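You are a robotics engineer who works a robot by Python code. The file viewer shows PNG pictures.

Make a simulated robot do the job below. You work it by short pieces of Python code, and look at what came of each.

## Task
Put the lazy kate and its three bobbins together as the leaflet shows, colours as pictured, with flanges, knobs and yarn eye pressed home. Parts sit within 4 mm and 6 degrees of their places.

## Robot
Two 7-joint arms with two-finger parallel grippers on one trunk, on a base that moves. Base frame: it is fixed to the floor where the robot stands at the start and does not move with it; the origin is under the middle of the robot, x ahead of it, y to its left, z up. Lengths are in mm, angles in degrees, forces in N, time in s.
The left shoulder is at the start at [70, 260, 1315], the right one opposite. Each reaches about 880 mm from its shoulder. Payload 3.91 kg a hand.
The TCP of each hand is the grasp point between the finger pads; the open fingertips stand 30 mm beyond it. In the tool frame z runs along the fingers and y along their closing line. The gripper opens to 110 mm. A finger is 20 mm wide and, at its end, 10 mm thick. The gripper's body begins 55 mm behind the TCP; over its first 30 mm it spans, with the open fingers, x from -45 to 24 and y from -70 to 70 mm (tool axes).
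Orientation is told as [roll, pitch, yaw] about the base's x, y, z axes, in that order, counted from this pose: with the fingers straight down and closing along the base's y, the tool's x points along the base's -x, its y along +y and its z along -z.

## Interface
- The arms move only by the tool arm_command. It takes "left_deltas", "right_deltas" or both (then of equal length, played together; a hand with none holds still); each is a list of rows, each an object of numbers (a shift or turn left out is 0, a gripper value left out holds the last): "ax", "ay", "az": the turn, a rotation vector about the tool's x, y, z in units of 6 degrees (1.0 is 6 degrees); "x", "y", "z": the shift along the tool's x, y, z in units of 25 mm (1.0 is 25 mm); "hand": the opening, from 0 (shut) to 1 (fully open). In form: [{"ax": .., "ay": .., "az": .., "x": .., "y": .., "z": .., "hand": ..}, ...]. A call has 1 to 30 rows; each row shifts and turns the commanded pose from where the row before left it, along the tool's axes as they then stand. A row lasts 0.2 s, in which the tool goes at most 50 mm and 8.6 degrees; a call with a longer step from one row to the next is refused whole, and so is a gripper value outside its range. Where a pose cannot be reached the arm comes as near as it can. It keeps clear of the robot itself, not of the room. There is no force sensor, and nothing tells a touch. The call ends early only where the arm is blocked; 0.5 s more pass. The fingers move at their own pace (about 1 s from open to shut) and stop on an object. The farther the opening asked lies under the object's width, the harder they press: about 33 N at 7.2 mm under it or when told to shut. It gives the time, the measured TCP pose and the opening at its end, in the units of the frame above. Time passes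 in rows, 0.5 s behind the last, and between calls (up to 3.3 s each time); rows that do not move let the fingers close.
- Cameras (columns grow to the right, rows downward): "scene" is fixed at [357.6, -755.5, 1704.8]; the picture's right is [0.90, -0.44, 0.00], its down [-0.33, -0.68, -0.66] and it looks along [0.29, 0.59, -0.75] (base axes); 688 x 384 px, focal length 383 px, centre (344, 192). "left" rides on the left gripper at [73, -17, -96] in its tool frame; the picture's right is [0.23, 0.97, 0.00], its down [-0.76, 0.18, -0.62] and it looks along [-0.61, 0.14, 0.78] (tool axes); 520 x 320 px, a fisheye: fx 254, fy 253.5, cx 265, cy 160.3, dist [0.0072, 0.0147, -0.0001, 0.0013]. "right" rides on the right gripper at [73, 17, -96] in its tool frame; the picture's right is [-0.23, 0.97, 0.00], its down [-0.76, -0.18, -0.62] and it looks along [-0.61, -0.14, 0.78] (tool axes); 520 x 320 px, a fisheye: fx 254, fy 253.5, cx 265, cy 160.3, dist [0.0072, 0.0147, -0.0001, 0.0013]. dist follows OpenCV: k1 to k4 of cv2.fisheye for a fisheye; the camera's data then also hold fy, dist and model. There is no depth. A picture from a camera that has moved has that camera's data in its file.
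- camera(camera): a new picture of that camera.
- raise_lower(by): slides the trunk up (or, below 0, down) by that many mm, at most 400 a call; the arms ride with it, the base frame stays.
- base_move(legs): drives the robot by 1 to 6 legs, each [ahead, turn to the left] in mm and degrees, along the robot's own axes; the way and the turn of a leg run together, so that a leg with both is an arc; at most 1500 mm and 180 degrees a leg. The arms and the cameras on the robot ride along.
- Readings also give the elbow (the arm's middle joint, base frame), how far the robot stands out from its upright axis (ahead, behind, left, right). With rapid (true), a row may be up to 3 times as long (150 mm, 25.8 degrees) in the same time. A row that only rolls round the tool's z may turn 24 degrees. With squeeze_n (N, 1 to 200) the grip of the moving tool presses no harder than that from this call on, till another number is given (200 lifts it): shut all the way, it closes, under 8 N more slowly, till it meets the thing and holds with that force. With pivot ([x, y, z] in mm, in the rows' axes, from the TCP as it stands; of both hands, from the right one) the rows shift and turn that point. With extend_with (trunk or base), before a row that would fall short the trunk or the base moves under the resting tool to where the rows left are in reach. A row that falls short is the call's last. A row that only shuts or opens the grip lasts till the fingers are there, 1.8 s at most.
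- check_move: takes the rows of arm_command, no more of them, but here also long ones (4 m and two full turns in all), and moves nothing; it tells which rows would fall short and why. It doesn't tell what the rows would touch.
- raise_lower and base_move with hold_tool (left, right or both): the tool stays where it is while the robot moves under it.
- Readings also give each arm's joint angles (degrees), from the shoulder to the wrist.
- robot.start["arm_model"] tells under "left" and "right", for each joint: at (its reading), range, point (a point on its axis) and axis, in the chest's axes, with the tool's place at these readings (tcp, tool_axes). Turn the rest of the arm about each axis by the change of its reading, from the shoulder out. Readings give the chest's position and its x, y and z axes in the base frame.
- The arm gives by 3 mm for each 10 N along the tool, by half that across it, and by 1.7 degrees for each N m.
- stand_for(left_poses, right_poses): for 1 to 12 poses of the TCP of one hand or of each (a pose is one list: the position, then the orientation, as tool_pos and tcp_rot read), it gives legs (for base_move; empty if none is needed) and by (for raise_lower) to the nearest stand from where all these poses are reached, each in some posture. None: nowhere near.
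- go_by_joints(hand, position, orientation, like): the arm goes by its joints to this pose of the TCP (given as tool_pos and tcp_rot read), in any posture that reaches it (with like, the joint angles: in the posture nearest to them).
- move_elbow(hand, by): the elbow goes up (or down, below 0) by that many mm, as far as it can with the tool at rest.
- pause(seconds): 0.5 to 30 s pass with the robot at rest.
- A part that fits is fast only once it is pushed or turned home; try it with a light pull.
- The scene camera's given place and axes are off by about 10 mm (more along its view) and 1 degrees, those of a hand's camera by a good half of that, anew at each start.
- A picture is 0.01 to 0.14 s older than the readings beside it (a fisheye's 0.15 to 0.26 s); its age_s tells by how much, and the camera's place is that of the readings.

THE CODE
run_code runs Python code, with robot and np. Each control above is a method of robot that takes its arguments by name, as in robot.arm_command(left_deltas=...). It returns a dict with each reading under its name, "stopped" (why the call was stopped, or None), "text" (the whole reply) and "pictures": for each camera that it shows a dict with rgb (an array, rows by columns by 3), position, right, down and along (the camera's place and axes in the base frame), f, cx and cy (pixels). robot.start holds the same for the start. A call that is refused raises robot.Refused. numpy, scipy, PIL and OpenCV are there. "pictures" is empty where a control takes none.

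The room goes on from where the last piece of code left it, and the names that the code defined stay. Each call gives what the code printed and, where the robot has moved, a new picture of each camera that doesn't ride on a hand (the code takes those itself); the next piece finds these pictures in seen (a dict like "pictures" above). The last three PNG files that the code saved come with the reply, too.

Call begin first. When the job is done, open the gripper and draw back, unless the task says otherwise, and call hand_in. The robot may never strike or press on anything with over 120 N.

Request:
begin()

```text
The code runs in /workdir/runs/start0.
t: 0.0
left_tool_pos: [562.0, 396.6, 1190.1]
left_tcp_rot: [-0.1, 0.0, 0.1]
left_opening: 109.8
left_joint angles: [121.7, 40.6, -120.6, 84.6, -83.6, 24.2, 128.9]
left_elbow: [335.3, 485.9, 1461.0]
right_tool_pos: [351.6, -505.1, 1220.9]
right_tcp_rot: [0.1, -0.1, 0.0]
right_opening: 110.0
right_joint angles: [-3.9, 127.5, 2.7, 122.2, -66.2, 29.8, 130.8]
right_elbow: [116.5, -557.2, 1545.0]
trunk travel left (down, up): [-825.0, 115.0]
robot x, y, heading: [-1.4, 2.3, -0.0]
stands out: [615.0, 284.0, 569.0, 643.0]
chest position: [0.1, 0.0, 1315.4]
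chest axes: [[1.0, 0.0, -0.0001], [0.0, 1.0, 0.0], [0.0001, 0.0, 1.0]]
at 0 s; pictures: scene
```

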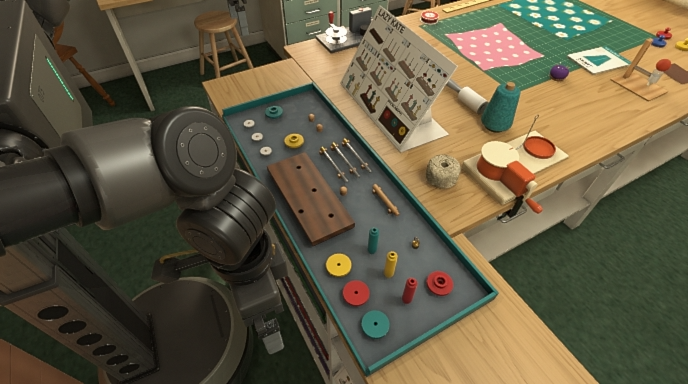

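```python
import pprint
from PIL import Image
s=robot.start
print(s.keys())
pprint.pprint({k:v for k,v in s.items() if k not in('pictures','text')})
for c in ['left','right']:
    r=robot.camera(camera=c)
    p=r['pictures'][c]
    print({k:v for k,v in p.items() if k!='rgb'})
    Image.fromarray(p['rgb']).resize((1040,640),Image.LANCZOS).save(c+'.png')
p=s['pictures']['scene']
print({k:v for k,v in p.items() if k!='rgb'})
Image.fromarray(p['rgb']).crop((200,0,560,384)).resize((1440,1536),Image.LANCZOS).save('sc.png')
```

```text
dict_keys(['stopped', 'text', 't', 'left_tool_pos', 'left_tcp_rot', 'left_opening', 'left_joint angles', 'left_elbow', 'right_tool_pos', 'right_tcp_rot', 'right_opening', 'right_joint angles', 'right_elbow', 'trunk travel left (down, up)', 'robot x, y, heading', 'stands out', 'chest position', 'chest axes', 'pictures', 'arm_model'])
{'arm_model': {'left': {'at': [121.68,
                               40.63,
                               -120.6,
                               84.6,
                               -83.65,
                               24.2,
                               128.91],
                        'axis': [[0.0, -1.0, 0.0],
                                 [-0.5252, 0.0, 0.851],
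                                 [-0.6459, -0.6511, -0.3986],
                                 [0.17, 0.3863, -0.9066],
                                 [-0.5729, -0.7098, -0.4099],
                                 [-0.7781, 0.6282, -0.0003],
                                 [-0.0002, 0.0002, 1.0]],
                        'point': [[69.8, 187.9, 0.1],
                                  [69.8, 260.2, 0.1],
                                  [143.1, 334.1, 45.3],
                                  [337.3, 486.3, 146.6],
                                  [541.1, 371.7, 136.0],
                                  [561.1, 396.4, 65.2],
                                  [561.1, 396.4, 10.2]],
                        'range': [[-66.0, 170.0],
                                  [-23.0, 147.0],
                                  [-147.0, 147.0],
                                  [2.0, 144.0],
                                  [-84.0, 84.0],
                                  [-115.0, 115.0],
                                  [-172.0, 172.0]],
                        'slides': [False,
                                   False,
                                   False,
                                   False,
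                                   False,
                                   False,
                                   False],
                        'tcp': [561.1, 396.3, -124.8],
                        'tool_axes': [[-1.0, 0.0001, -0.0002],
                                      [0.0001, 1.0, -0.0002],
                                      [0.0002, -0.0002, -1.0]]},
               'right': {'at': [-3.94,
                                127.49,
                                2.66,
                                122.15,
                                -66.21,
                                29.82,
                                130.8],
                         'axis': [[0.0, -1.0, 0.0],
                                  [-0.9977, 0.0, 0.0685],
                                  [0.0417, -0.7934, 0.6073],
                                  [0.008, 0.6081, 0.7939],
                                  [0.567, -0.6567, 0.4973],
                                  [0.7569, 0.6535, 0.0],
                                  [0.0, 0.0, -1.0]],
                         'point': [[69.8, -187.7, 0.1],
                                   [69.8, -260.1, 0.1],
                                   [74.5, -350.2, 69.0],
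                                   [116.6, -559.4, 228.9],
                                   [325.3, -476.3, 163.1],
                                   [350.5, -505.4, 95.8],
                                   [350.5, -505.4, 40.8]],
                         'range': [[-66.0, 170.0],
                                   [-23.0, 147.0],
                                   [-147.0, 147.0],
                                   [2.0, 144.0],
                                   [-84.0, 84.0],
                                   [-115.0, 115.0],
                                   [-172.0, 172.0]],
                         'slides': [False,
                                    False,
                                    False,
                                    False,
                                    False,
                                    False,
                                    False],
                         'tcp': [350.5, -505.4, -94.2],
                         'tool_axes': [[-1.0, -0.0002, 0.0],
                                       [-0.0002, 1.0, 0.0],
                                       [0.0, 0.0, -1.0]]}},
 'chest axes': [[1.0, 0.0, -0.0001], [0.0, 1.0, 0.0], [0.0001, 0.0, 1.0]],
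 'chest position': [0.1, 0.0, 1315.4],
 'left_elbow': [335.3, 485.9, 1461.0],
 'left_joint angles': [121.7, 40.6, -120.6, 84.6, -83.6, 24.2, 128.9],
 'left_opening': 109.8,
 'left_tcp_rot': [-0.1, 0.0, 0.1],
 'left_tool_pos': [562.0, 396.6, 1190.1],
 'right_elbow': [116.5, -557.2, 1545.0],
 'right_joint angles': [-3.9, 127.5, 2.7, 122.2, -66.2, 29.8, 130.8],
 'right_opening': 110.0,
 'right_tcp_rot': [0.1, -0.1, 0.0],
 'right_tool_pos': [351.6, -505.1, 1220.9],
 'robot x, y, heading': [-1.4, 2.3, -0.0],
 'stands out': [615.0, 284.0, 569.0, 643.0],
 'stopped': None,
 't': 0.0,
 'trunk travel left (down, up)': [-825.0, 115.0]}
{'position': array([ 488.7,  380.6, 1286.6]), 'right': array([-0.2261,  0.9741,  0.0012]), 'down': array([0.7616, 0.176 , 0.6237]), 'along': array([ 0.6073,  0.142 , -0.7816]), 'f': 254.0, 'cx': 265.0, 'cy': 160.3, 'fy': 253.5, 'dist': array([ 0.0072,  0.0147, -0.0001,  0.0013]), 'model': 'fisheye', 'age_s': 0.223}
{'position': array([ 278. , -489. , 1315.9]), 'right': array([ 2.278e-01,  9.737e-01, -3.000e-04]), 'down': array([ 0.7616, -0.178 ,  0.623 ]), 'along': array([ 0.6066, -0.1421, -0.7822]), 'f': 254.0, 'cx': 265.0, 'cy': 160.3, 'fy': 253.5, 'dist': array([ 0.0072,  0.0147, -0.0001,  0.0013]), 'model': 'fisheye', 'age_s': 0.218}
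{'position': array([ 357.6, -755.5, 1704.8]), 'right': array([ 0.8995, -0.4369,  0.    ]), 'down': array([-0.3287, -0.6767, -0.6588]), 'along': array([ 0.2879,  0.5926, -0.7523]), 'f': 383.2, 'cx': 344.0, 'cy': 192.0, 'age_s': 0.105}
at 0 s; pictures: left.png, right.png, sc.png
```

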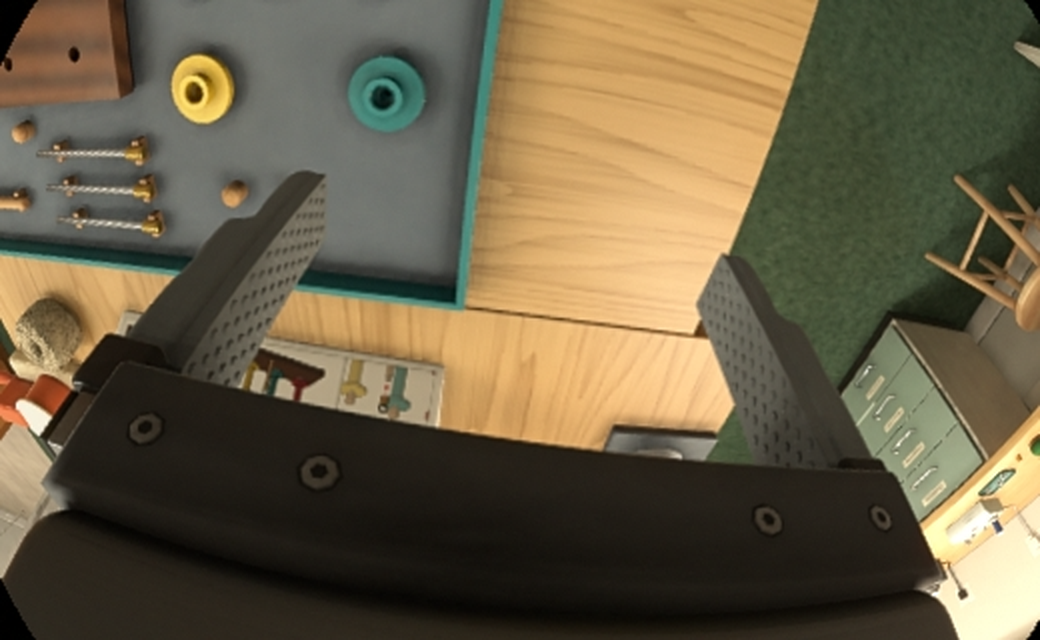

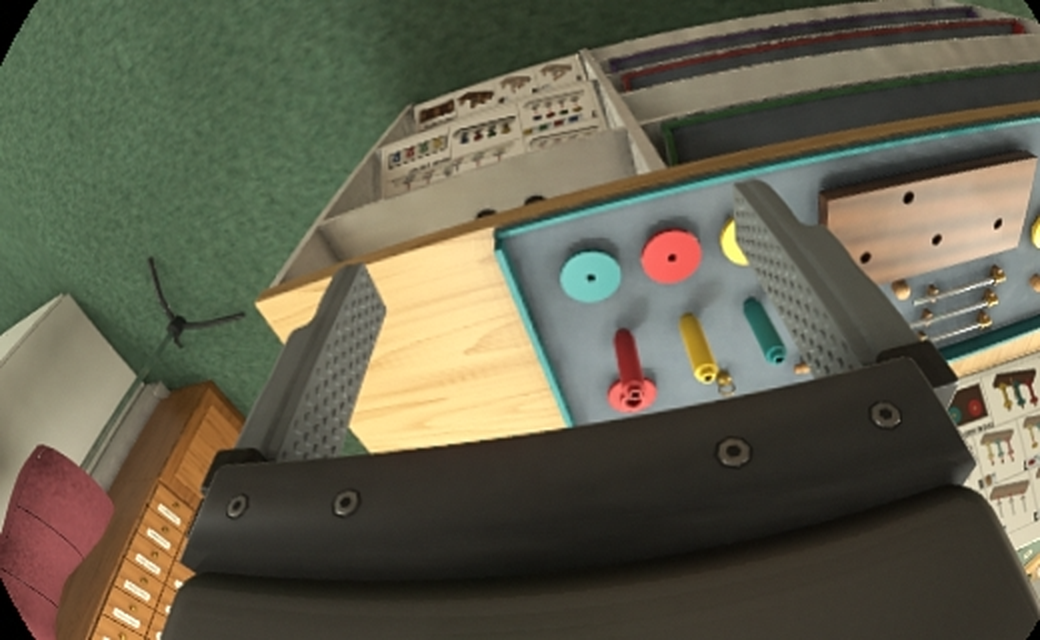

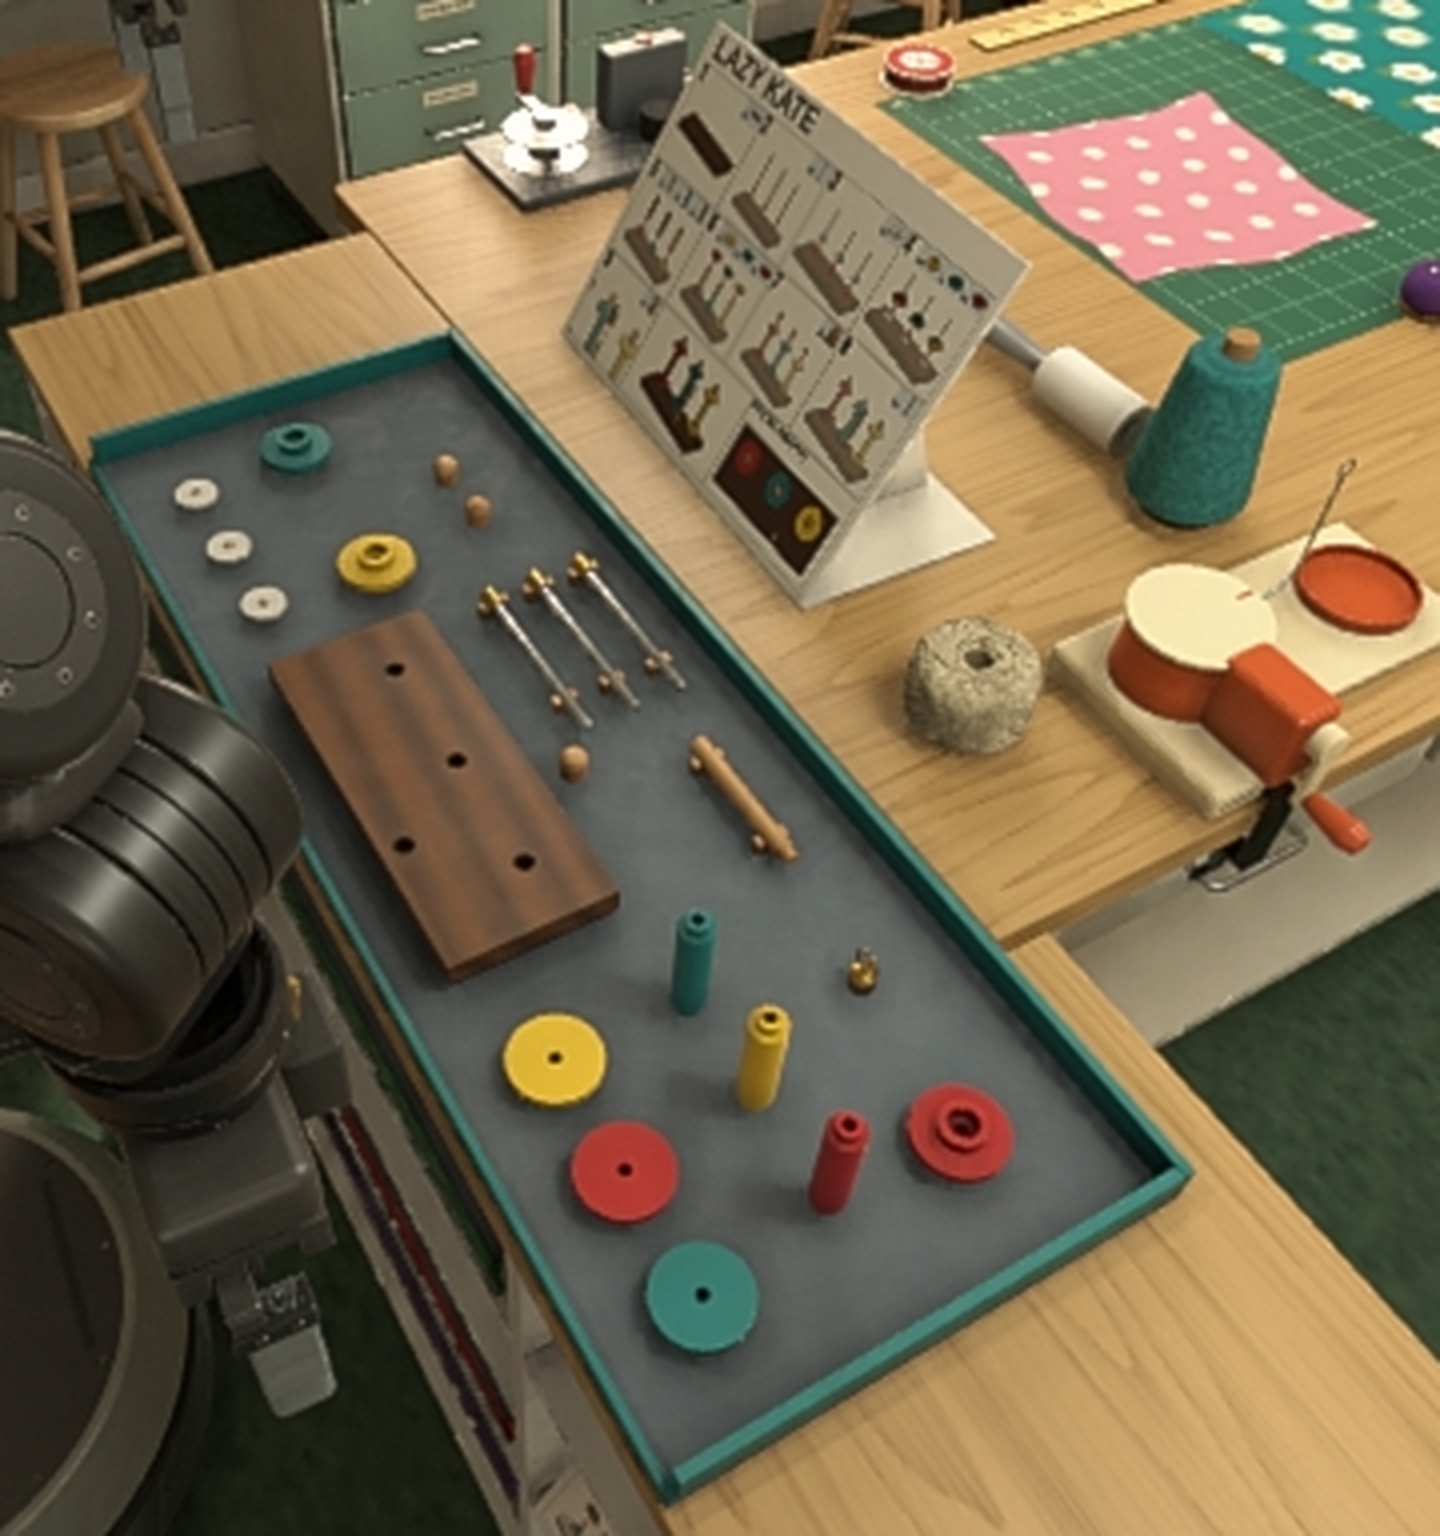

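```python
import cv2, numpy as np
from scipy.spatial.transform import Rotation as Rot
from PIL import Image, ImageDraw
np.set_printoptions(precision=2,suppress=True,linewidth=150)
R0=np.diag([-1.,1,-1])
def rpy2R(r): return Rot.from_euler('xyz',r,degrees=True).as_matrix()@R0
def R2rpy(R): return Rot.from_matrix(R@R0).as_euler('xyz',degrees=True)
def camR(p): return np.array([p['right'],p['down'],p['along']],float).T
def ray(p,u,v):
    if p.get('model')=='fisheye':
        x=(u-p['cx'])/p['f']; y=(v-p['cy'])/p['fy']
        td=np.hypot(x,y); th=td; k=p['dist']
        for i in range(20):
            th=td/(1+k[0]*th**2+k[1]*th**4+k[2]*th**6+k[3]*th**8)
        d=np.array([x/td*np.sin(th),y/td*np.sin(th),np.cos(th)]) if td>1e-9 else np.array([0,0,1.])
    else:
        d=np.array([(u-p['cx'])/p['f'],(v-p['cy'])/p['f'],1.])
    d=camR(p)@d
    return d/np.linalg.norm(d)
def proj(p,X):
    X=np.asarray(X,float)
    c=(X-p['position'])@camR(p)
    if p.get('model')=='fisheye':
        r=np.hypot(c[...,0],c[...,1]); th=np.arctan2(r,c[...,2]); k=p['dist']
        td=th*(1+k[0]*th**2+k[1]*th**4+k[2]*th**6+k[3]*th**8)
        s=td/np.maximum(r,1e-9)
        return np.stack([p['cx']+p['f']*c[...,0]*s,p['cy']+p['fy']*c[...,1]*s],-1)
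    return np.stack([p['cx']+p['f']*c[...,0]/c[...,2],p['cy']+p['f']*c[...,1]/c[...,2]],-1)
def onz(p,u,v,z):
    d=ray(p,u,v); o=np.array(p['position']); return o+d*(z-o[2])/d[2]
def tri(obs):
    A=np.zeros((3,3));b=np.zeros(3)
    for p,u,v in obs:
        d=ray(p,u,v);M=np.eye(3)-np.outer(d,d);A+=M;b+=M@p['position']
    X=np.linalg.solve(A,b)
    return X,[float(np.linalg.norm(proj(p,X)-[u,v]).round(2)) for p,u,v in obs]
SC0=robot.start['pictures']['scene']
L0=robot.camera(camera='left')['pictures']['left']
Rr0=robot.camera(camera='right')['pictures']['right']
def sc(x,y): return (SC0,200+x/4-.5,y/4-.5)
print('teal disc',tri([sc(702,1295),(Rr0,590/2,277/2)]))
print('red disc',tri([sc(625,1169),(Rr0,672/2,258/2)]))
print('hole',tri([sc(395,668),(Rr0,998/2,223/2),(L0,74/2,54/2)]))
print('hole',tri([sc(457,760),(Rr0,937/2,240/2),(L0,7/2,64/2)]))
print('hole',tri([sc(525,862),(Rr0,865/2,258/2)]))
print('hole',tri([sc(404,845),(Rr0,908/2,198/2)]))
print('teal fl',tri([sc(295,435),(L0,382/2,97/2)]))
print('y fl',tri([sc(376,550),(L0,194/2,92/2)]))
print('corner',tri([sc(452,335),(L0,461/2,305/2)]))
```

```text
teal disc (array([ 558.1 , -492.31,  906.87]), [1.38, 1.46])
red disc (array([ 555.01, -409.34,  904.54]), [1.41, 1.6])
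hole (array([574.04,   0.85, 922.72]), [2.46, 3.0, 0.93])
hole (array([581.13, -99.04, 922.99]), [2.0, 2.56, 0.72])
hole (array([ 597.26, -184.46,  903.03]), [0.97, 1.12])
hole (array([ 532.33, -132.23,  897.18]), [1.11, 1.31])
teal fl (array([598.93, 294.77, 925.01]), [1.95, 4.44])
y fl (array([609.82, 131.78, 922.31]), [1.63, 3.12])
corner (array([779.65, 382.87, 916.61]), [1.56, 3.06])
at 0 s; pictures: none, as the robot has not moved
```

```python
a=onz(*sc(565,335),892); b=onz(*sc(800,590),892)
print(a,b,np.linalg.norm(a-b))
e=(b-a)/np.linalg.norm(b-a)
for P,uv in((a,(722,22)),(b,(1030,265))):
    d=ray(*sc(*uv)); o=SC0['position']; t=(P-o)@e/(d@e); print(o+t*d)
for n,uv in dict(c1=(95,445),c2=(452,335),c3=(1190,1170),c4=(672,1485)).items(): print(n,onz(*sc(*uv),915))

ST={'last':robot.start}
def upd(r):
    if 'left_tool_pos' in r: ST['last']=r
    return r
def meas(h):
    r=ST['last']; return np.array(r[h+'_tool_pos'],float),rpy2R(r[h+'_tcp_rot'])
CMD={h:meas(h) for h in('left','right')}
def mkrows(P,R,P1,R1,step=40,astep=7.5,n=None):
    rv=Rot.from_matrix(R.T@R1).as_rotvec()
    N=n or max(1,int(np.ceil(max(np.linalg.norm(P1-P)/step,np.degrees(np.linalg.norm(rv))/astep))))
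    rows=[];Rc=R.copy()
    for i in range(N):
        d=Rc.T@(P1-P)/N/25; a=np.degrees(rv)/N/6
        rows.append(dict(x=float(d[0]),y=float(d[1]),z=float(d[2]),ax=float(a[0]),ay=float(a[1]),az=float(a[2])))
        Rc=Rc@Rot.from_rotvec(rv/N).as_matrix()
    return rows
r=robot.check_move(left_deltas=mkrows(*CMD['left'],np.array([640,200,1200.]),rpy2R([0,-45,0])))
print(r['text'])
```

```text
[894.67 377.93 892.  ] [907.68 -22.36 892.  ] 400.50146824644764
[1045.43  382.83 1148.65]
[1068.81  -17.12 1129.28]
c1 [453.2  370.97 915.  ]
c2 [786.83 390.86 915.  ]
c3 [ 837.23 -549.07  915.  ]
c4 [ 499.02 -569.05  915.  ]
every row is in reach
at 0 s; pictures: scene
```

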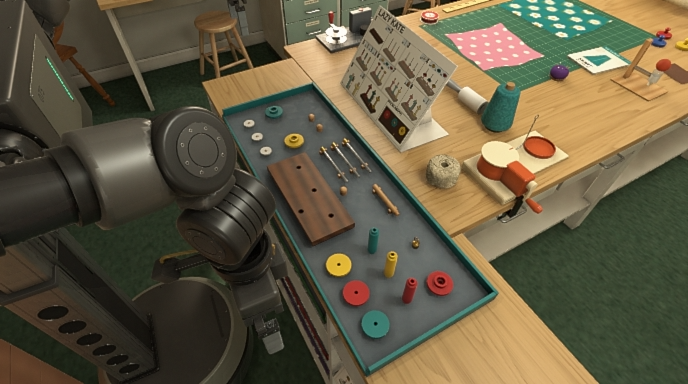

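```python
def move(h,P=None,R=None,hand=None,step=40,astep=7.5,n=None,verbose=True,hold=0,**kw):
    P0,Rc=CMD[h]
    P1=P0.copy() if P is None else np.array(P,float)
    R1=Rc if R is None else (rpy2R(R) if np.shape(R)==(3,) else np.array(R))
    rows=mkrows(P0,Rc,P1,R1,step,astep,n)
    if hand is not None: rows[0]['hand']=float(np.clip(hand/110,0,1))
    rows+= [dict(x=0.)]*hold
    for i in range(0,len(rows),30):
        r=upd(robot.arm_command(**{h+'_deltas':rows[i:i+30]},**kw))
        if r['stopped']: break
    Pm,Rm=meas(h)
    if r['stopped']:
        print('STOPPED',r['stopped']); CMD[h]=(Pm,Rm)
    else: CMD[h]=(P1,R1)
    if verbose: print(h,'t',r['t'],'pos',Pm,'err',Pm-P1,'rpy',r[h+'_tcp_rot'],'aerr',np.degrees(Rot.from_matrix(Rm@R1.T).as_rotvec()),'open',r[h+'_opening'])
    return r
PICS={}
def pic(c,name=None,save=True,scale=2,flip=True):
    r=upd(robot.camera(camera=c)); p=r['pictures'][c]
    if c!='scene': p['tcp']=meas(c)
    if name: PICS[name]=p
    if save:
        im=Image.fromarray(p['rgb']); im=im.resize((im.width*scale,im.height*scale),Image.LANCZOS)
        if flip and c!='scene': im=im.rotate(180)
        im.save((name or c)+'.png')
    return p
r=move('left',[830,170,1150],[0,-40,0])
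print(r['text'])
p=pic('left','leaf0',scale=3)
```

```text
left t 2.3 pos [ 829.5  166.5 1148.8] err [-0.5 -3.5 -1.2] rpy [0.0, -39.7, -0.1] aerr [ 0.   0.3 -0.1] open 109.8
t: 2.3
left_tool_pos: [829.5, 166.5, 1148.8]
left_tcp_rot: [0.0, -39.7, -0.1]
left_opening: 109.8
left_joint angles: [101.0, 4.9, -117.5, 41.2, -49.3, 1.0, 133.7]
left_elbow: [444.0, 264.4, 1373.6]
right_tool_pos: [351.9, -507.2, 1218.7]
right_tcp_rot: [0.2, 0.0, 0.0]
right_opening: 110.0
right_joint angles: [-4.1, 127.4, 2.6, 122.2, -66.1, 29.7, 130.8]
right_elbow: [116.5, -557.2, 1545.0]
left joints allow a turn about the tool's z of: [330.0, -260.0]
trunk travel left (down, up): [-825.0, 115.0]
robot x, y, heading: [-1.4, 2.3, -0.0]
stands out: [856.0, 284.0, 347.0, 645.0]
chest position: [-0.1, -2.1, 1315.1]
chest axes: [[1.0, 0.0, -0.0007], [0.0, 1.0, 0.0012], [0.0007, -0.0012, 1.0]]
at 2 s; pictures: scene, leaf0.png
```

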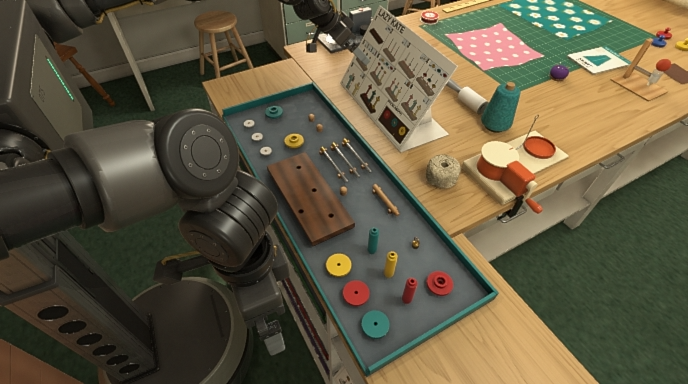

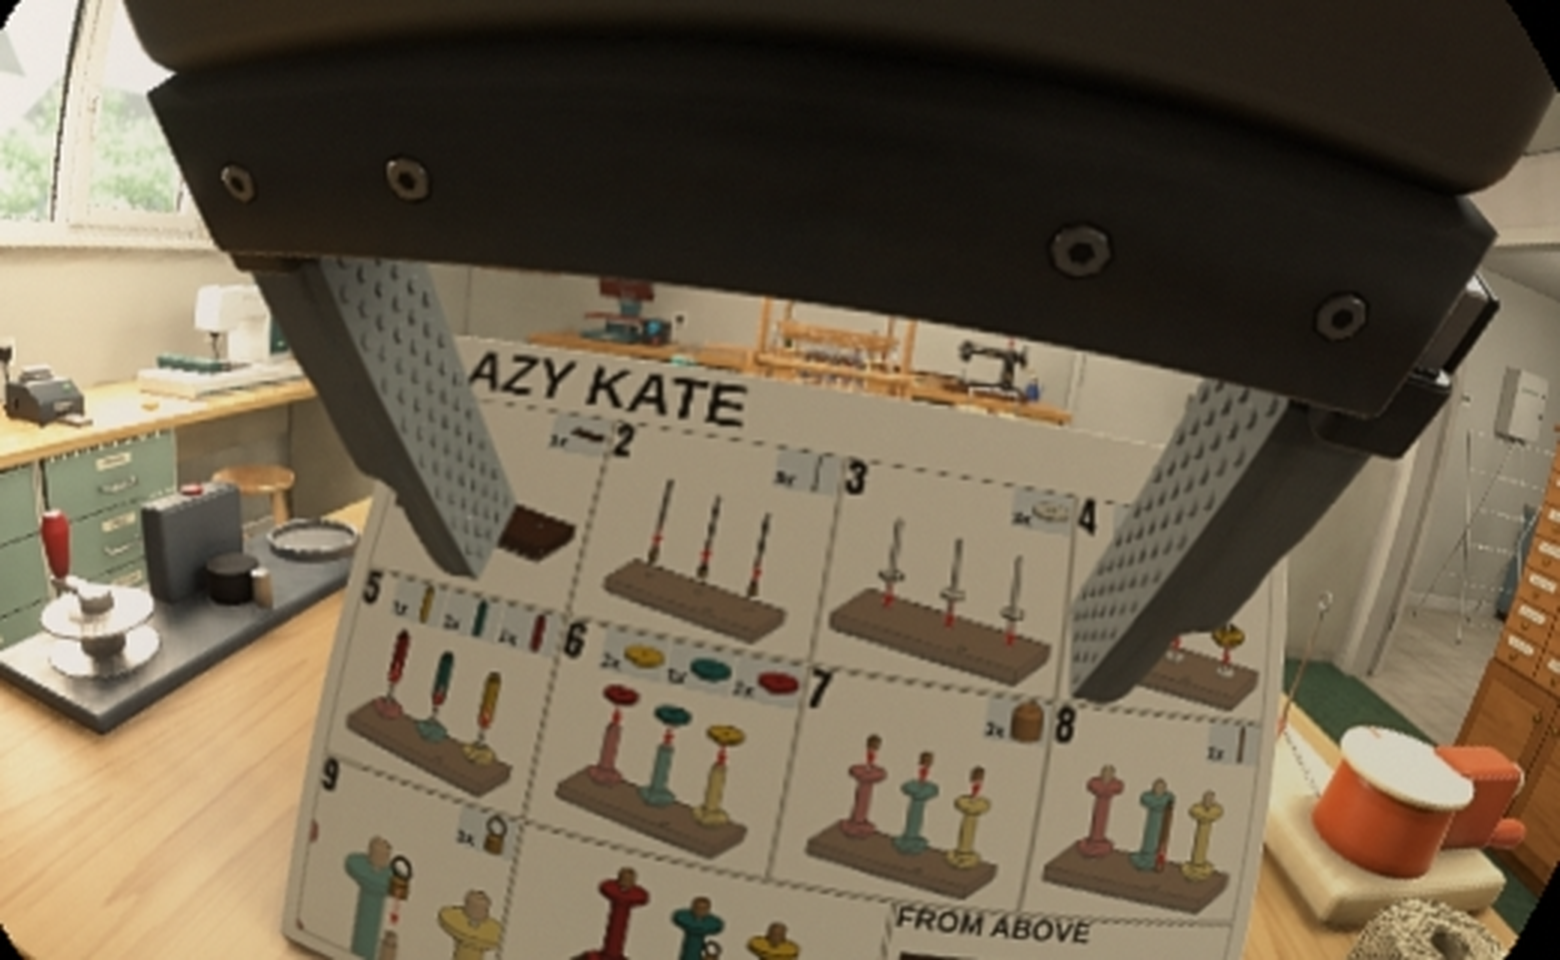

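```python
LP0=np.array([894.7,377.9,892.]); Lu=np.array([13.,-400.3,0]); Lu/=np.linalg.norm(Lu)
Lv=np.array([156,5,247.]); Lv-=Lu*(Lv@Lu); Lv/=np.linalg.norm(Lv); Ln=np.cross(Lu,Lv); print(Ln)
def camrel(p):
    P,R=p['tcp']; return R.T@(p['position']-P), R.T@camR(p)
cpL,cRL=camrel(PICS['leaf0']); print(cpL,cRL)
def lookpose(h,target,rpy,dist,uv=(265,95)):
    cp,cR=(cpL,cRL) if h=='left' else (cpR,cRR)
    R=rpy2R(rpy); p=dict(PICS['leaf0']); M=R@cR
    p['right'],p['down'],p['along']=M.T
    d=ray(p,*uv); return np.array(target)-d*dist-R@cp
def rect(p,u0,u1,v0,v1,s=5):
    U,V=np.meshgrid(np.arange(u0,u1,1/s),np.arange(v1,v0,-1/s))
    X=LP0+U[...,None]*Lu+V[...,None]*Lv
    m=proj(p,X).astype(np.float32)
    return cv2.remap(p['rgb'],m[...,0],m[...,1],cv2.INTER_CUBIC)
for i,(u,v) in enumerate([(100,215),(300,215),(300,130),(100,130),(100,50),(300,50)]):
    T=LP0+u*Lu+v*Lv; P=lookpose('left',T,[0,-30,0],190); R=rpy2R([0,-30,0])
    print(P,[(P+R@np.array([0,s,30])-LP0)@Ln for s in(-65,65)], robot.check_move(left_deltas=mkrows(*CMD['left'],P,R))['text'].split('\n')[0])
```

```text
[-0.84 -0.03  0.53]
[ 72.15 -17.2  -95.9 ] [[ 0.23 -0.76 -0.61]
 [ 0.97  0.18  0.14]
 [-0.   -0.62  0.78]]
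[ 971.55  281.09 1139.88] [np.float64(45.37565838347949), np.float64(41.80854806519724)] left hand would fall short: row 2, 3, 4, 5 (row 2: joint 3 at its end (1 is at the shoulder); short by 32.0 mm and 2.0 degrees; no clear posture reaches the last pose from here; it does with the base 200.0 mm ahead and 0.0 to the left; with extend_with the robot looks for a place from which the rows are in reach)
[ 978.04   81.19 1139.88] [np.float64(45.37565838347952), np.float64(41.808548065197286)] left hand would fall short: row 2, 3, 4, 5 (row 2: the arm is stretched; short by 25.0 mm and 1.0 degrees; no clear posture reaches the last pose from here; it does with the base 200.0 mm ahead and 0.0 to the left; with extend_with the robot looks for a place from which the rows are in reach)
[ 932.66   79.72 1068.03] [np.float64(45.375658383479745), np.float64(41.80854806519751)] left hand would fall short: row 2, 3, 4 (row 2: the arm is stretched; short by 27.0 mm and 2.0 degrees; no clear posture reaches the last pose from here; it does with the base 200.0 mm ahead and 0.0 to the left; with extend_with the robot looks for a place from which the rows are in reach)
[ 926.16  279.61 1068.03] [np.float64(45.37565838347972), np.float64(41.80854806519748)] left hand would fall short: row 3, 4, 5 (row 3: the arm is stretched; short by 30.0 mm and 2.0 degrees; no clear posture reaches the last pose from here; it does with the base 200.0 mm ahead and 0.0 to the left; with extend_with the robot looks for a place from which the rows are in reach)
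[ 883.45  278.23 1000.4 ] [np.float64(45.37565838347973), np.float64(41.80854806519749)] left hand would fall short: row 4, 5 (row 4: the arm is stretched; short by 39.0 mm and 2.0 degrees; no clear posture reaches the last pose from here; it does with the base 100.0 mm ahead and 0.0 to the left; with extend_with the robot looks for a place from which the rows are in reach)
[ 889.94   78.33 1000.4 ] [np.float64(45.37565838347976), np.float64(41.80854806519752)] left hand would fall short: row 3, 4, 5 (row 3: the arm is stretched; short by 31.0 mm and 2.0 degrees; no clear posture reaches the last pose from here; it does with the base 200.0 mm ahead and 0.0 to the left; with extend_with the robot looks for a place from which the rows are in reach)
at 2 s; pictures: scene
```

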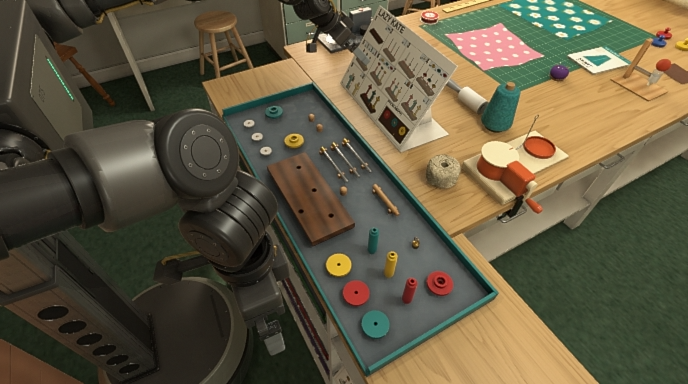

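```python
def chk(h,P,R,frm=None):
    R=rpy2R(R) if np.shape(R)==(3,) else R
    rows=mkrows(*(frm or CMD[h]),np.array(P,float),R,step=60,astep=15)
    return robot.check_move(**{h+'_deltas':rows})['text'].split('\n')[0]
for pit in(-45,-55):
  for i,(u,v) in enumerate([(100,215),(300,215),(300,130),(100,50),(300,50)]):
    T=LP0+u*Lu+v*Lv; P=lookpose('left',T,[0,pit,0],215,(265,80)); R=rpy2R([0,pit,0])
    print(pit,P,(P+R@np.array([0,65,30])-LP0)@Ln, chk('left',P,R)[:140])
```

```text
-45 [ 937.42  281.4  1147.66] 72.0849698648457 left hand would fall short: row 2, 3 (row 2: the arm is stretched; short by 16.0 mm and 0.0 degrees; no clear posture reaches the last pose 
-45 [ 943.91   81.51 1147.66] 72.08496986484575 left hand would fall short: row 2, 3 (row 2: the arm is stretched; short by 37.0 mm and 1.0 degrees; no clear posture reaches the last pose 
-45 [ 898.53   80.03 1075.81] 72.08496986484585 left hand would fall short: row 2, 3 (row 2: joint 3 at its end (1 is at the shoulder); short by 24.0 mm and 1.0 degrees; no clear posture r
-45 [ 849.33  278.54 1008.18] 72.08496986484585 every row is in reach
-45 [ 855.82   78.65 1008.18] 72.08496986484587 left hand would fall short: row 3 (row 3: the arm is stretched; short by 14.0 mm and 0.0 degrees; the last pose is in reach with the trunk m
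-55 [ 925.73  281.4  1133.46] 73.67558630103686 left hand would fall short: row 3 (row 3: joint 3 at its end (1 is at the shoulder); short by 33.0 mm and 3.0 degrees; no clear posture reac
-55 [ 932.22   81.51 1133.46] 73.6755863010369 left hand would fall short: row 2, 3 (row 2: the arm is stretched; short by 13.0 mm and 1.0 degrees; no clear posture reaches the last pose 
-55 [ 886.84   80.03 1061.6 ] 73.67558630103711 left hand would fall short: row 3 (row 3: the arm is stretched; short by 13.0 mm and 1.0 degrees; the last pose is in reach with the trunk m
-55 [837.64 278.54 993.97] 73.67558630103693 every row is in reach
-55 [844.13  78.65 993.97] 73.67558630103696 every row is in reach
at 2 s; pictures: scene
```

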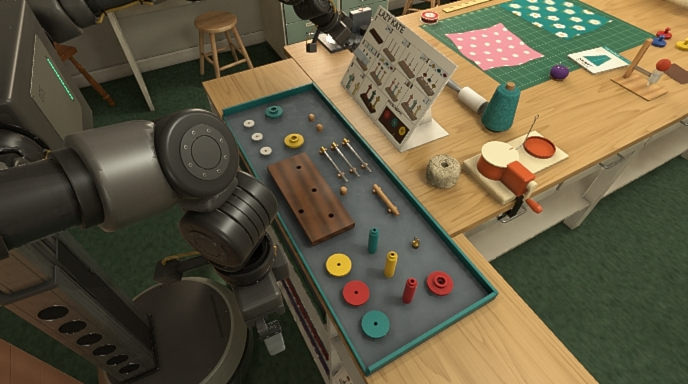

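```python
views=[([900,280,1130],'la'),([895,110,1125],'lb'),([865,95,1065],'lc'),([850,90,1010],'ld'),([850,280,1010],'le'),([880,280,1070],'lf')]
for P,n in views:
    c=chk('left',P,[0,-52,0])
    if not c.startswith('every'): print(n,c[:100]); P=np.array(P)-[20,0,0]; c=chk('left',P,[0,-52,0])
    if c.startswith('every'):
        move('left',P,[0,-52,0],hold=2); pic('left',n,save=False)
def savemos(lst,name):
    Image.fromarray(np.vstack([np.hstack(r) for r in lst])).save(name)
savemos([[rect(PICS['la'],-10,210,160,275,4),rect(PICS['lb'],190,410,160,275,4)]],'r1.png')
savemos([[rect(PICS['lf'],-10,210,80,190,4),rect(PICS['lc'],190,410,80,190,4)]],'r2.png')
savemos([[rect(PICS['le'],-10,210,-10,110,4),rect(PICS['ld'],190,410,-10,110,4)]],'r3.png')
```

```text
left t 4.0 pos [ 899.   277.1 1128.8] err [-1.  -2.9 -1.2] rpy [0.5, -51.9, -0.5] aerr [ 0.31  0.1  -0.11] open 109.8
lb left hand would fall short: row 2, 3 (row 2: joint 3 at its end (1 is at the shoulder); short by 9.0
left t 6.0 pos [ 873.7  109.2 1123. ] err [-1.3 -0.8 -2. ] rpy [0.4, -51.9, -0.4] aerr [ 0.25  0.1  -0.09] open 109.8
left t 7.1 pos [ 862.6   94.6 1063.6] err [-2.4 -0.4 -1.4] rpy [0.3, -52.0, -0.5] aerr [ 0.18 -0.   -0.26] open 109.8
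left t 8.4 pos [ 848.9   89.6 1008.8] err [-1.1 -0.4 -1.2] rpy [0.2, -51.9, -0.4] aerr [ 0.12  0.1  -0.24] open 109.8
left t 10.1 pos [ 848.7  280.6 1009.5] err [-1.3  0.6 -0.5] rpy [0.3, -51.8, -0.3] aerr [ 0.19  0.2  -0.06] open 109.8
left t 11.3 pos [ 879.6  280.8 1068.5] err [-0.4  0.8 -1.5] rpy [0.3, -51.8, -0.3] aerr [ 0.19  0.2  -0.06] open 109.8
at 11 s; pictures: scene, r1.png, r2.png, r3.png
```

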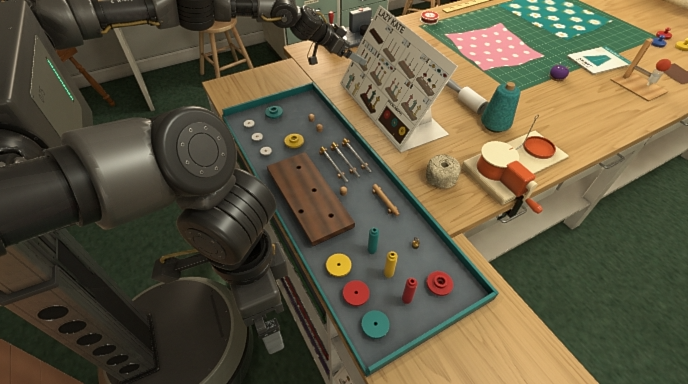

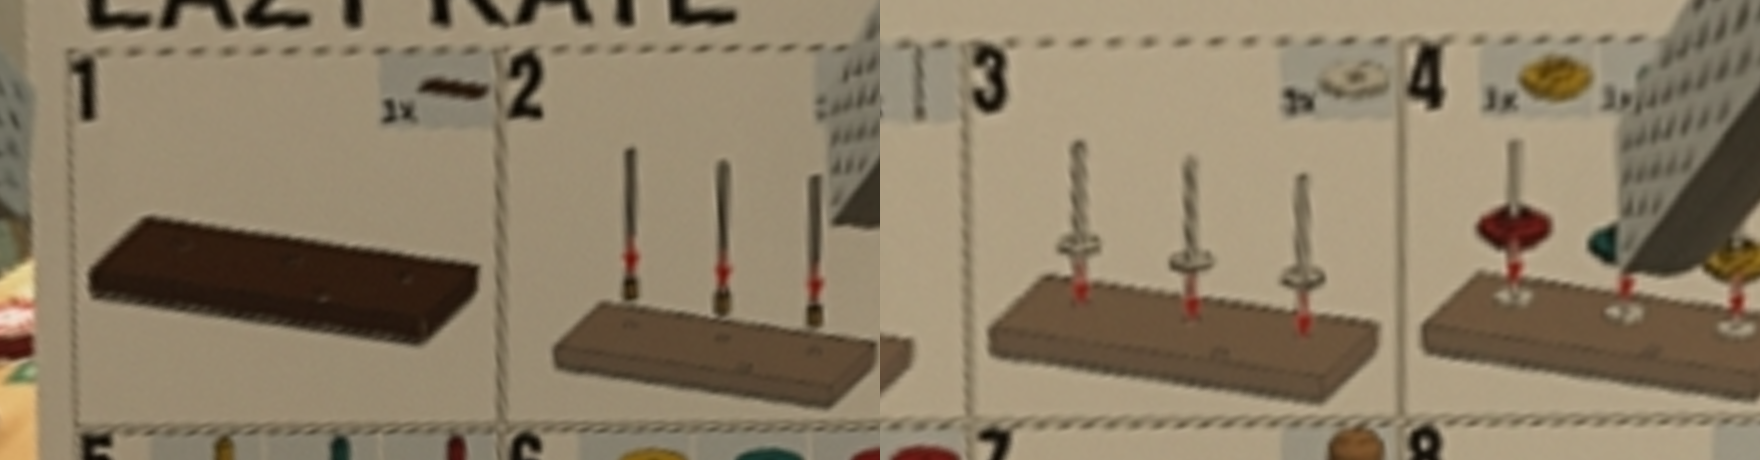

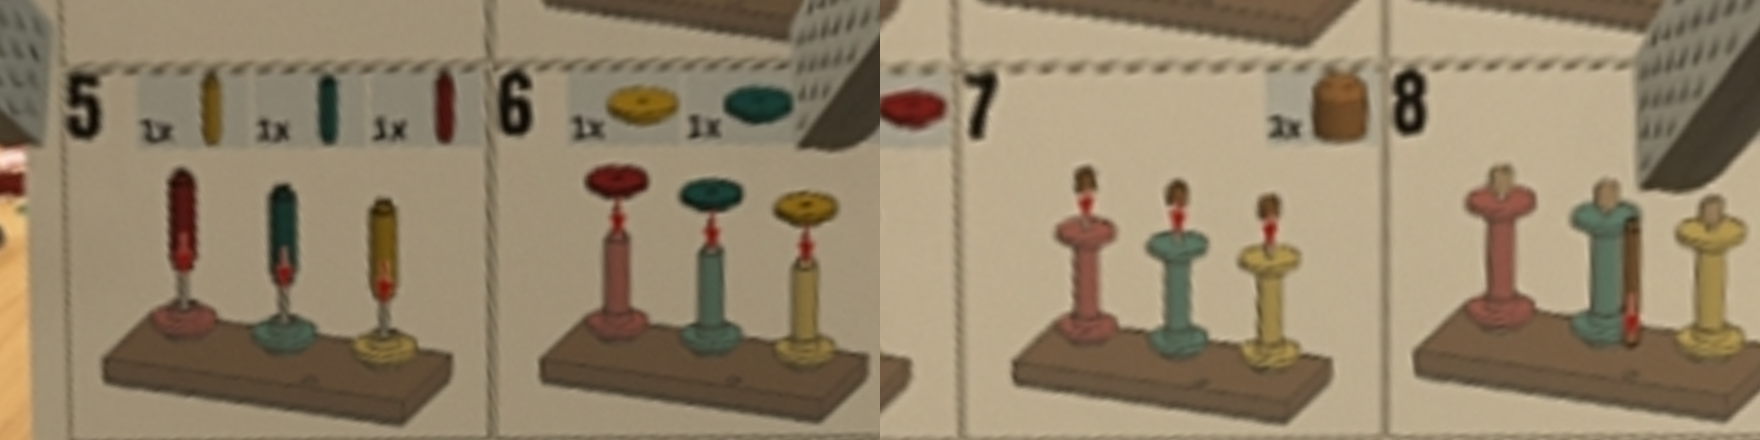

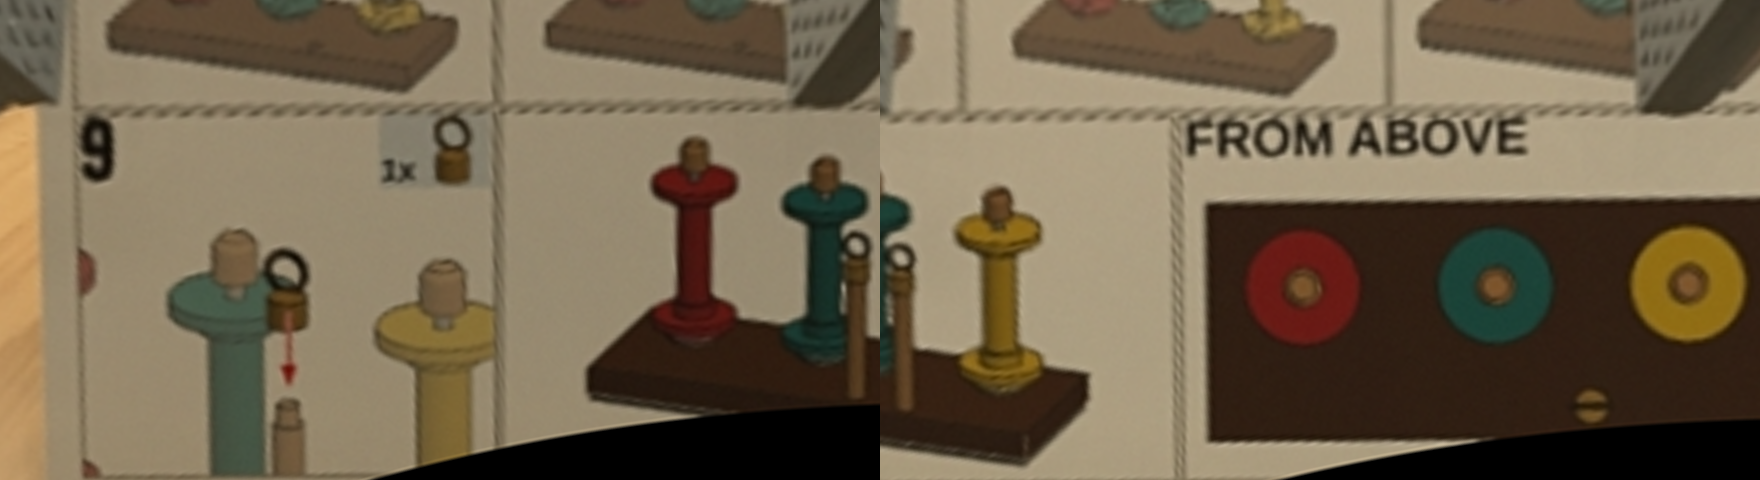

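```python
for P,n in [([860,40,1125],'lg'),([855,30,1060],'lh'),([850,30,1005],'li')]:
    c=chk('left',P,[0,-48,0]); 
    if not c.startswith('every'): print(n,c[:100]); P=np.array(P)-[20,0,0]; c=chk('left',P,[0,-48,0])
    if c.startswith('every'):
        move('left',P,[0,-48,0],hold=2); pic('left',n,save=False)
savemos([[rect(PICS['lg'],290,420,160,275,7),rect(PICS['lh'],290,420,70,185,7)]],'r1.png')
savemos([[rect(PICS['li'],150,420,-10,100,6)]],'r2.png')
```

```text
left t 13.7 pos [ 859.6   40.1 1124.6] err [-0.4  0.1 -0.4] rpy [0.6, -47.8, -0.6] aerr [ 0.4   0.2  -0.15] open 109.8
lh left hand would fall short: row 2 (row 2: the arm is stretched; short by 11.0 mm and 0.0 degrees; th
left t 14.8 pos [ 834.    30.1 1058.5] err [-1.   0.1 -1.5] rpy [0.6, -47.8, -0.6] aerr [ 0.4   0.2  -0.15] open 109.8
li left hand would fall short: row 1 (row 1: the arm is stretched; short by 20.0 mm and 0.0 degrees; th
left t 15.8 pos [ 829.1   29.8 1004.5] err [-0.9 -0.2 -0.5] rpy [0.6, -48.1, -0.6] aerr [ 0.4  -0.1  -0.15] open 109.8
at 16 s; pictures: scene, r1.png, r2.png
```

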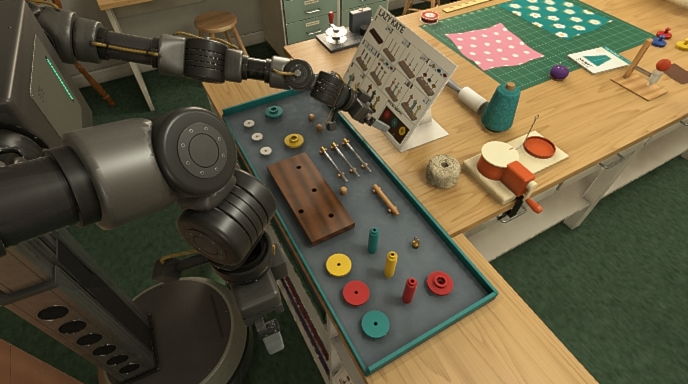

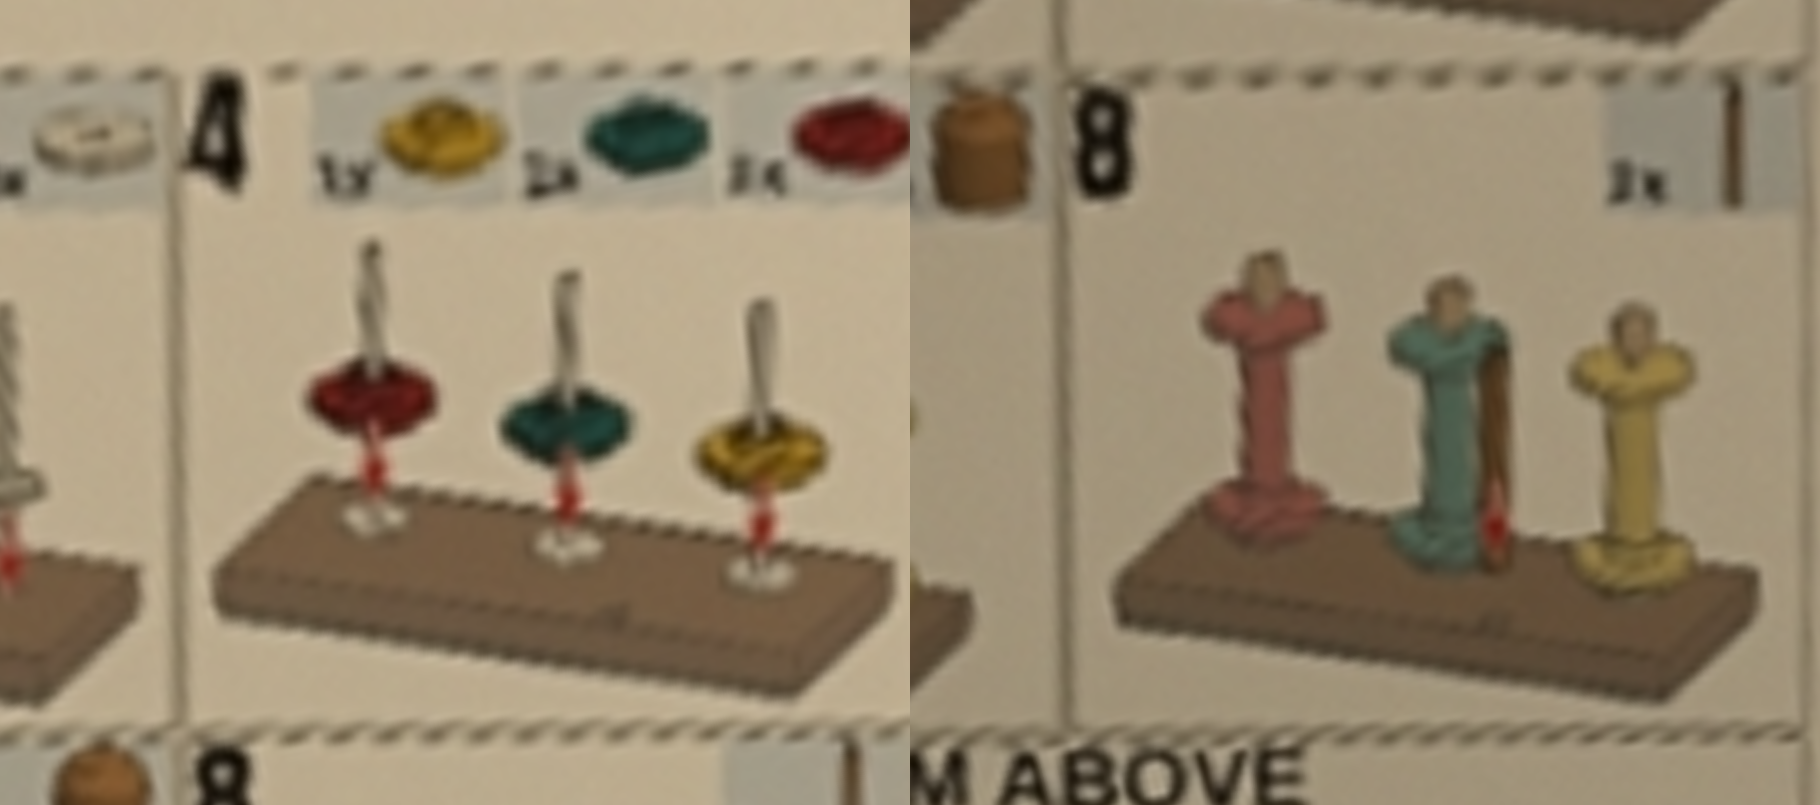

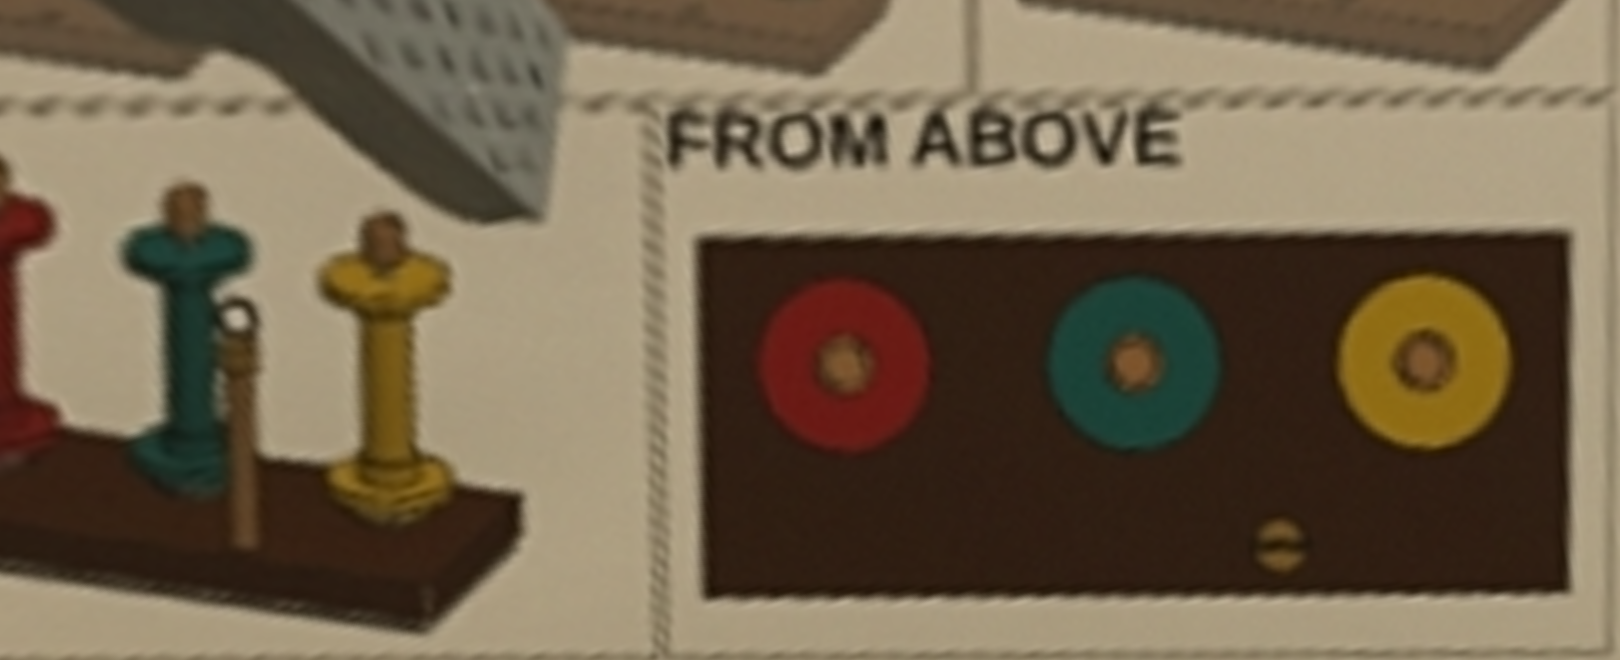

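```python
move('left',[760,20,1060],[0,-20,0])
move('left',[730,10,1000],[0,0,0],hold=2); pic('left','s1',scale=3)
move('left',[600,-70,1020],[0,0,0],hold=2); pic('left','s2',scale=3)
move('left',[640,230,1020],[0,0,0],hold=2); pic('left','s3',scale=3)
```

```text
left t 17.1 pos [ 758.6   20.5 1058.9] err [-1.4  0.5 -1.1] rpy [0.2, -20.4, 0.1] aerr [ 0.19 -0.4   0.17] open 109.8
left t 18.1 pos [ 745.5   14.8 1033.1] err [15.5  4.8 33.1] rpy [0.1, -11.2, -0.1] aerr [  0.09 -11.2   -0.09] open 109.8
left t 19.8 pos [ 626.   -57.8 1028.7] err [26.  12.2  8.7] rpy [0.2, -11.3, -0.2] aerr [  0.18 -11.3   -0.18] open 109.8
left t 20.2 pos [ 626.1  -57.1 1028.3] err [ -13.9 -287.1    8.3] rpy [0.2, -11.1, -0.1] aerr [  0.19 -11.1   -0.08] open 109.8
at 20 s; pictures: scene, s1.png, s2.png, s3.png
```

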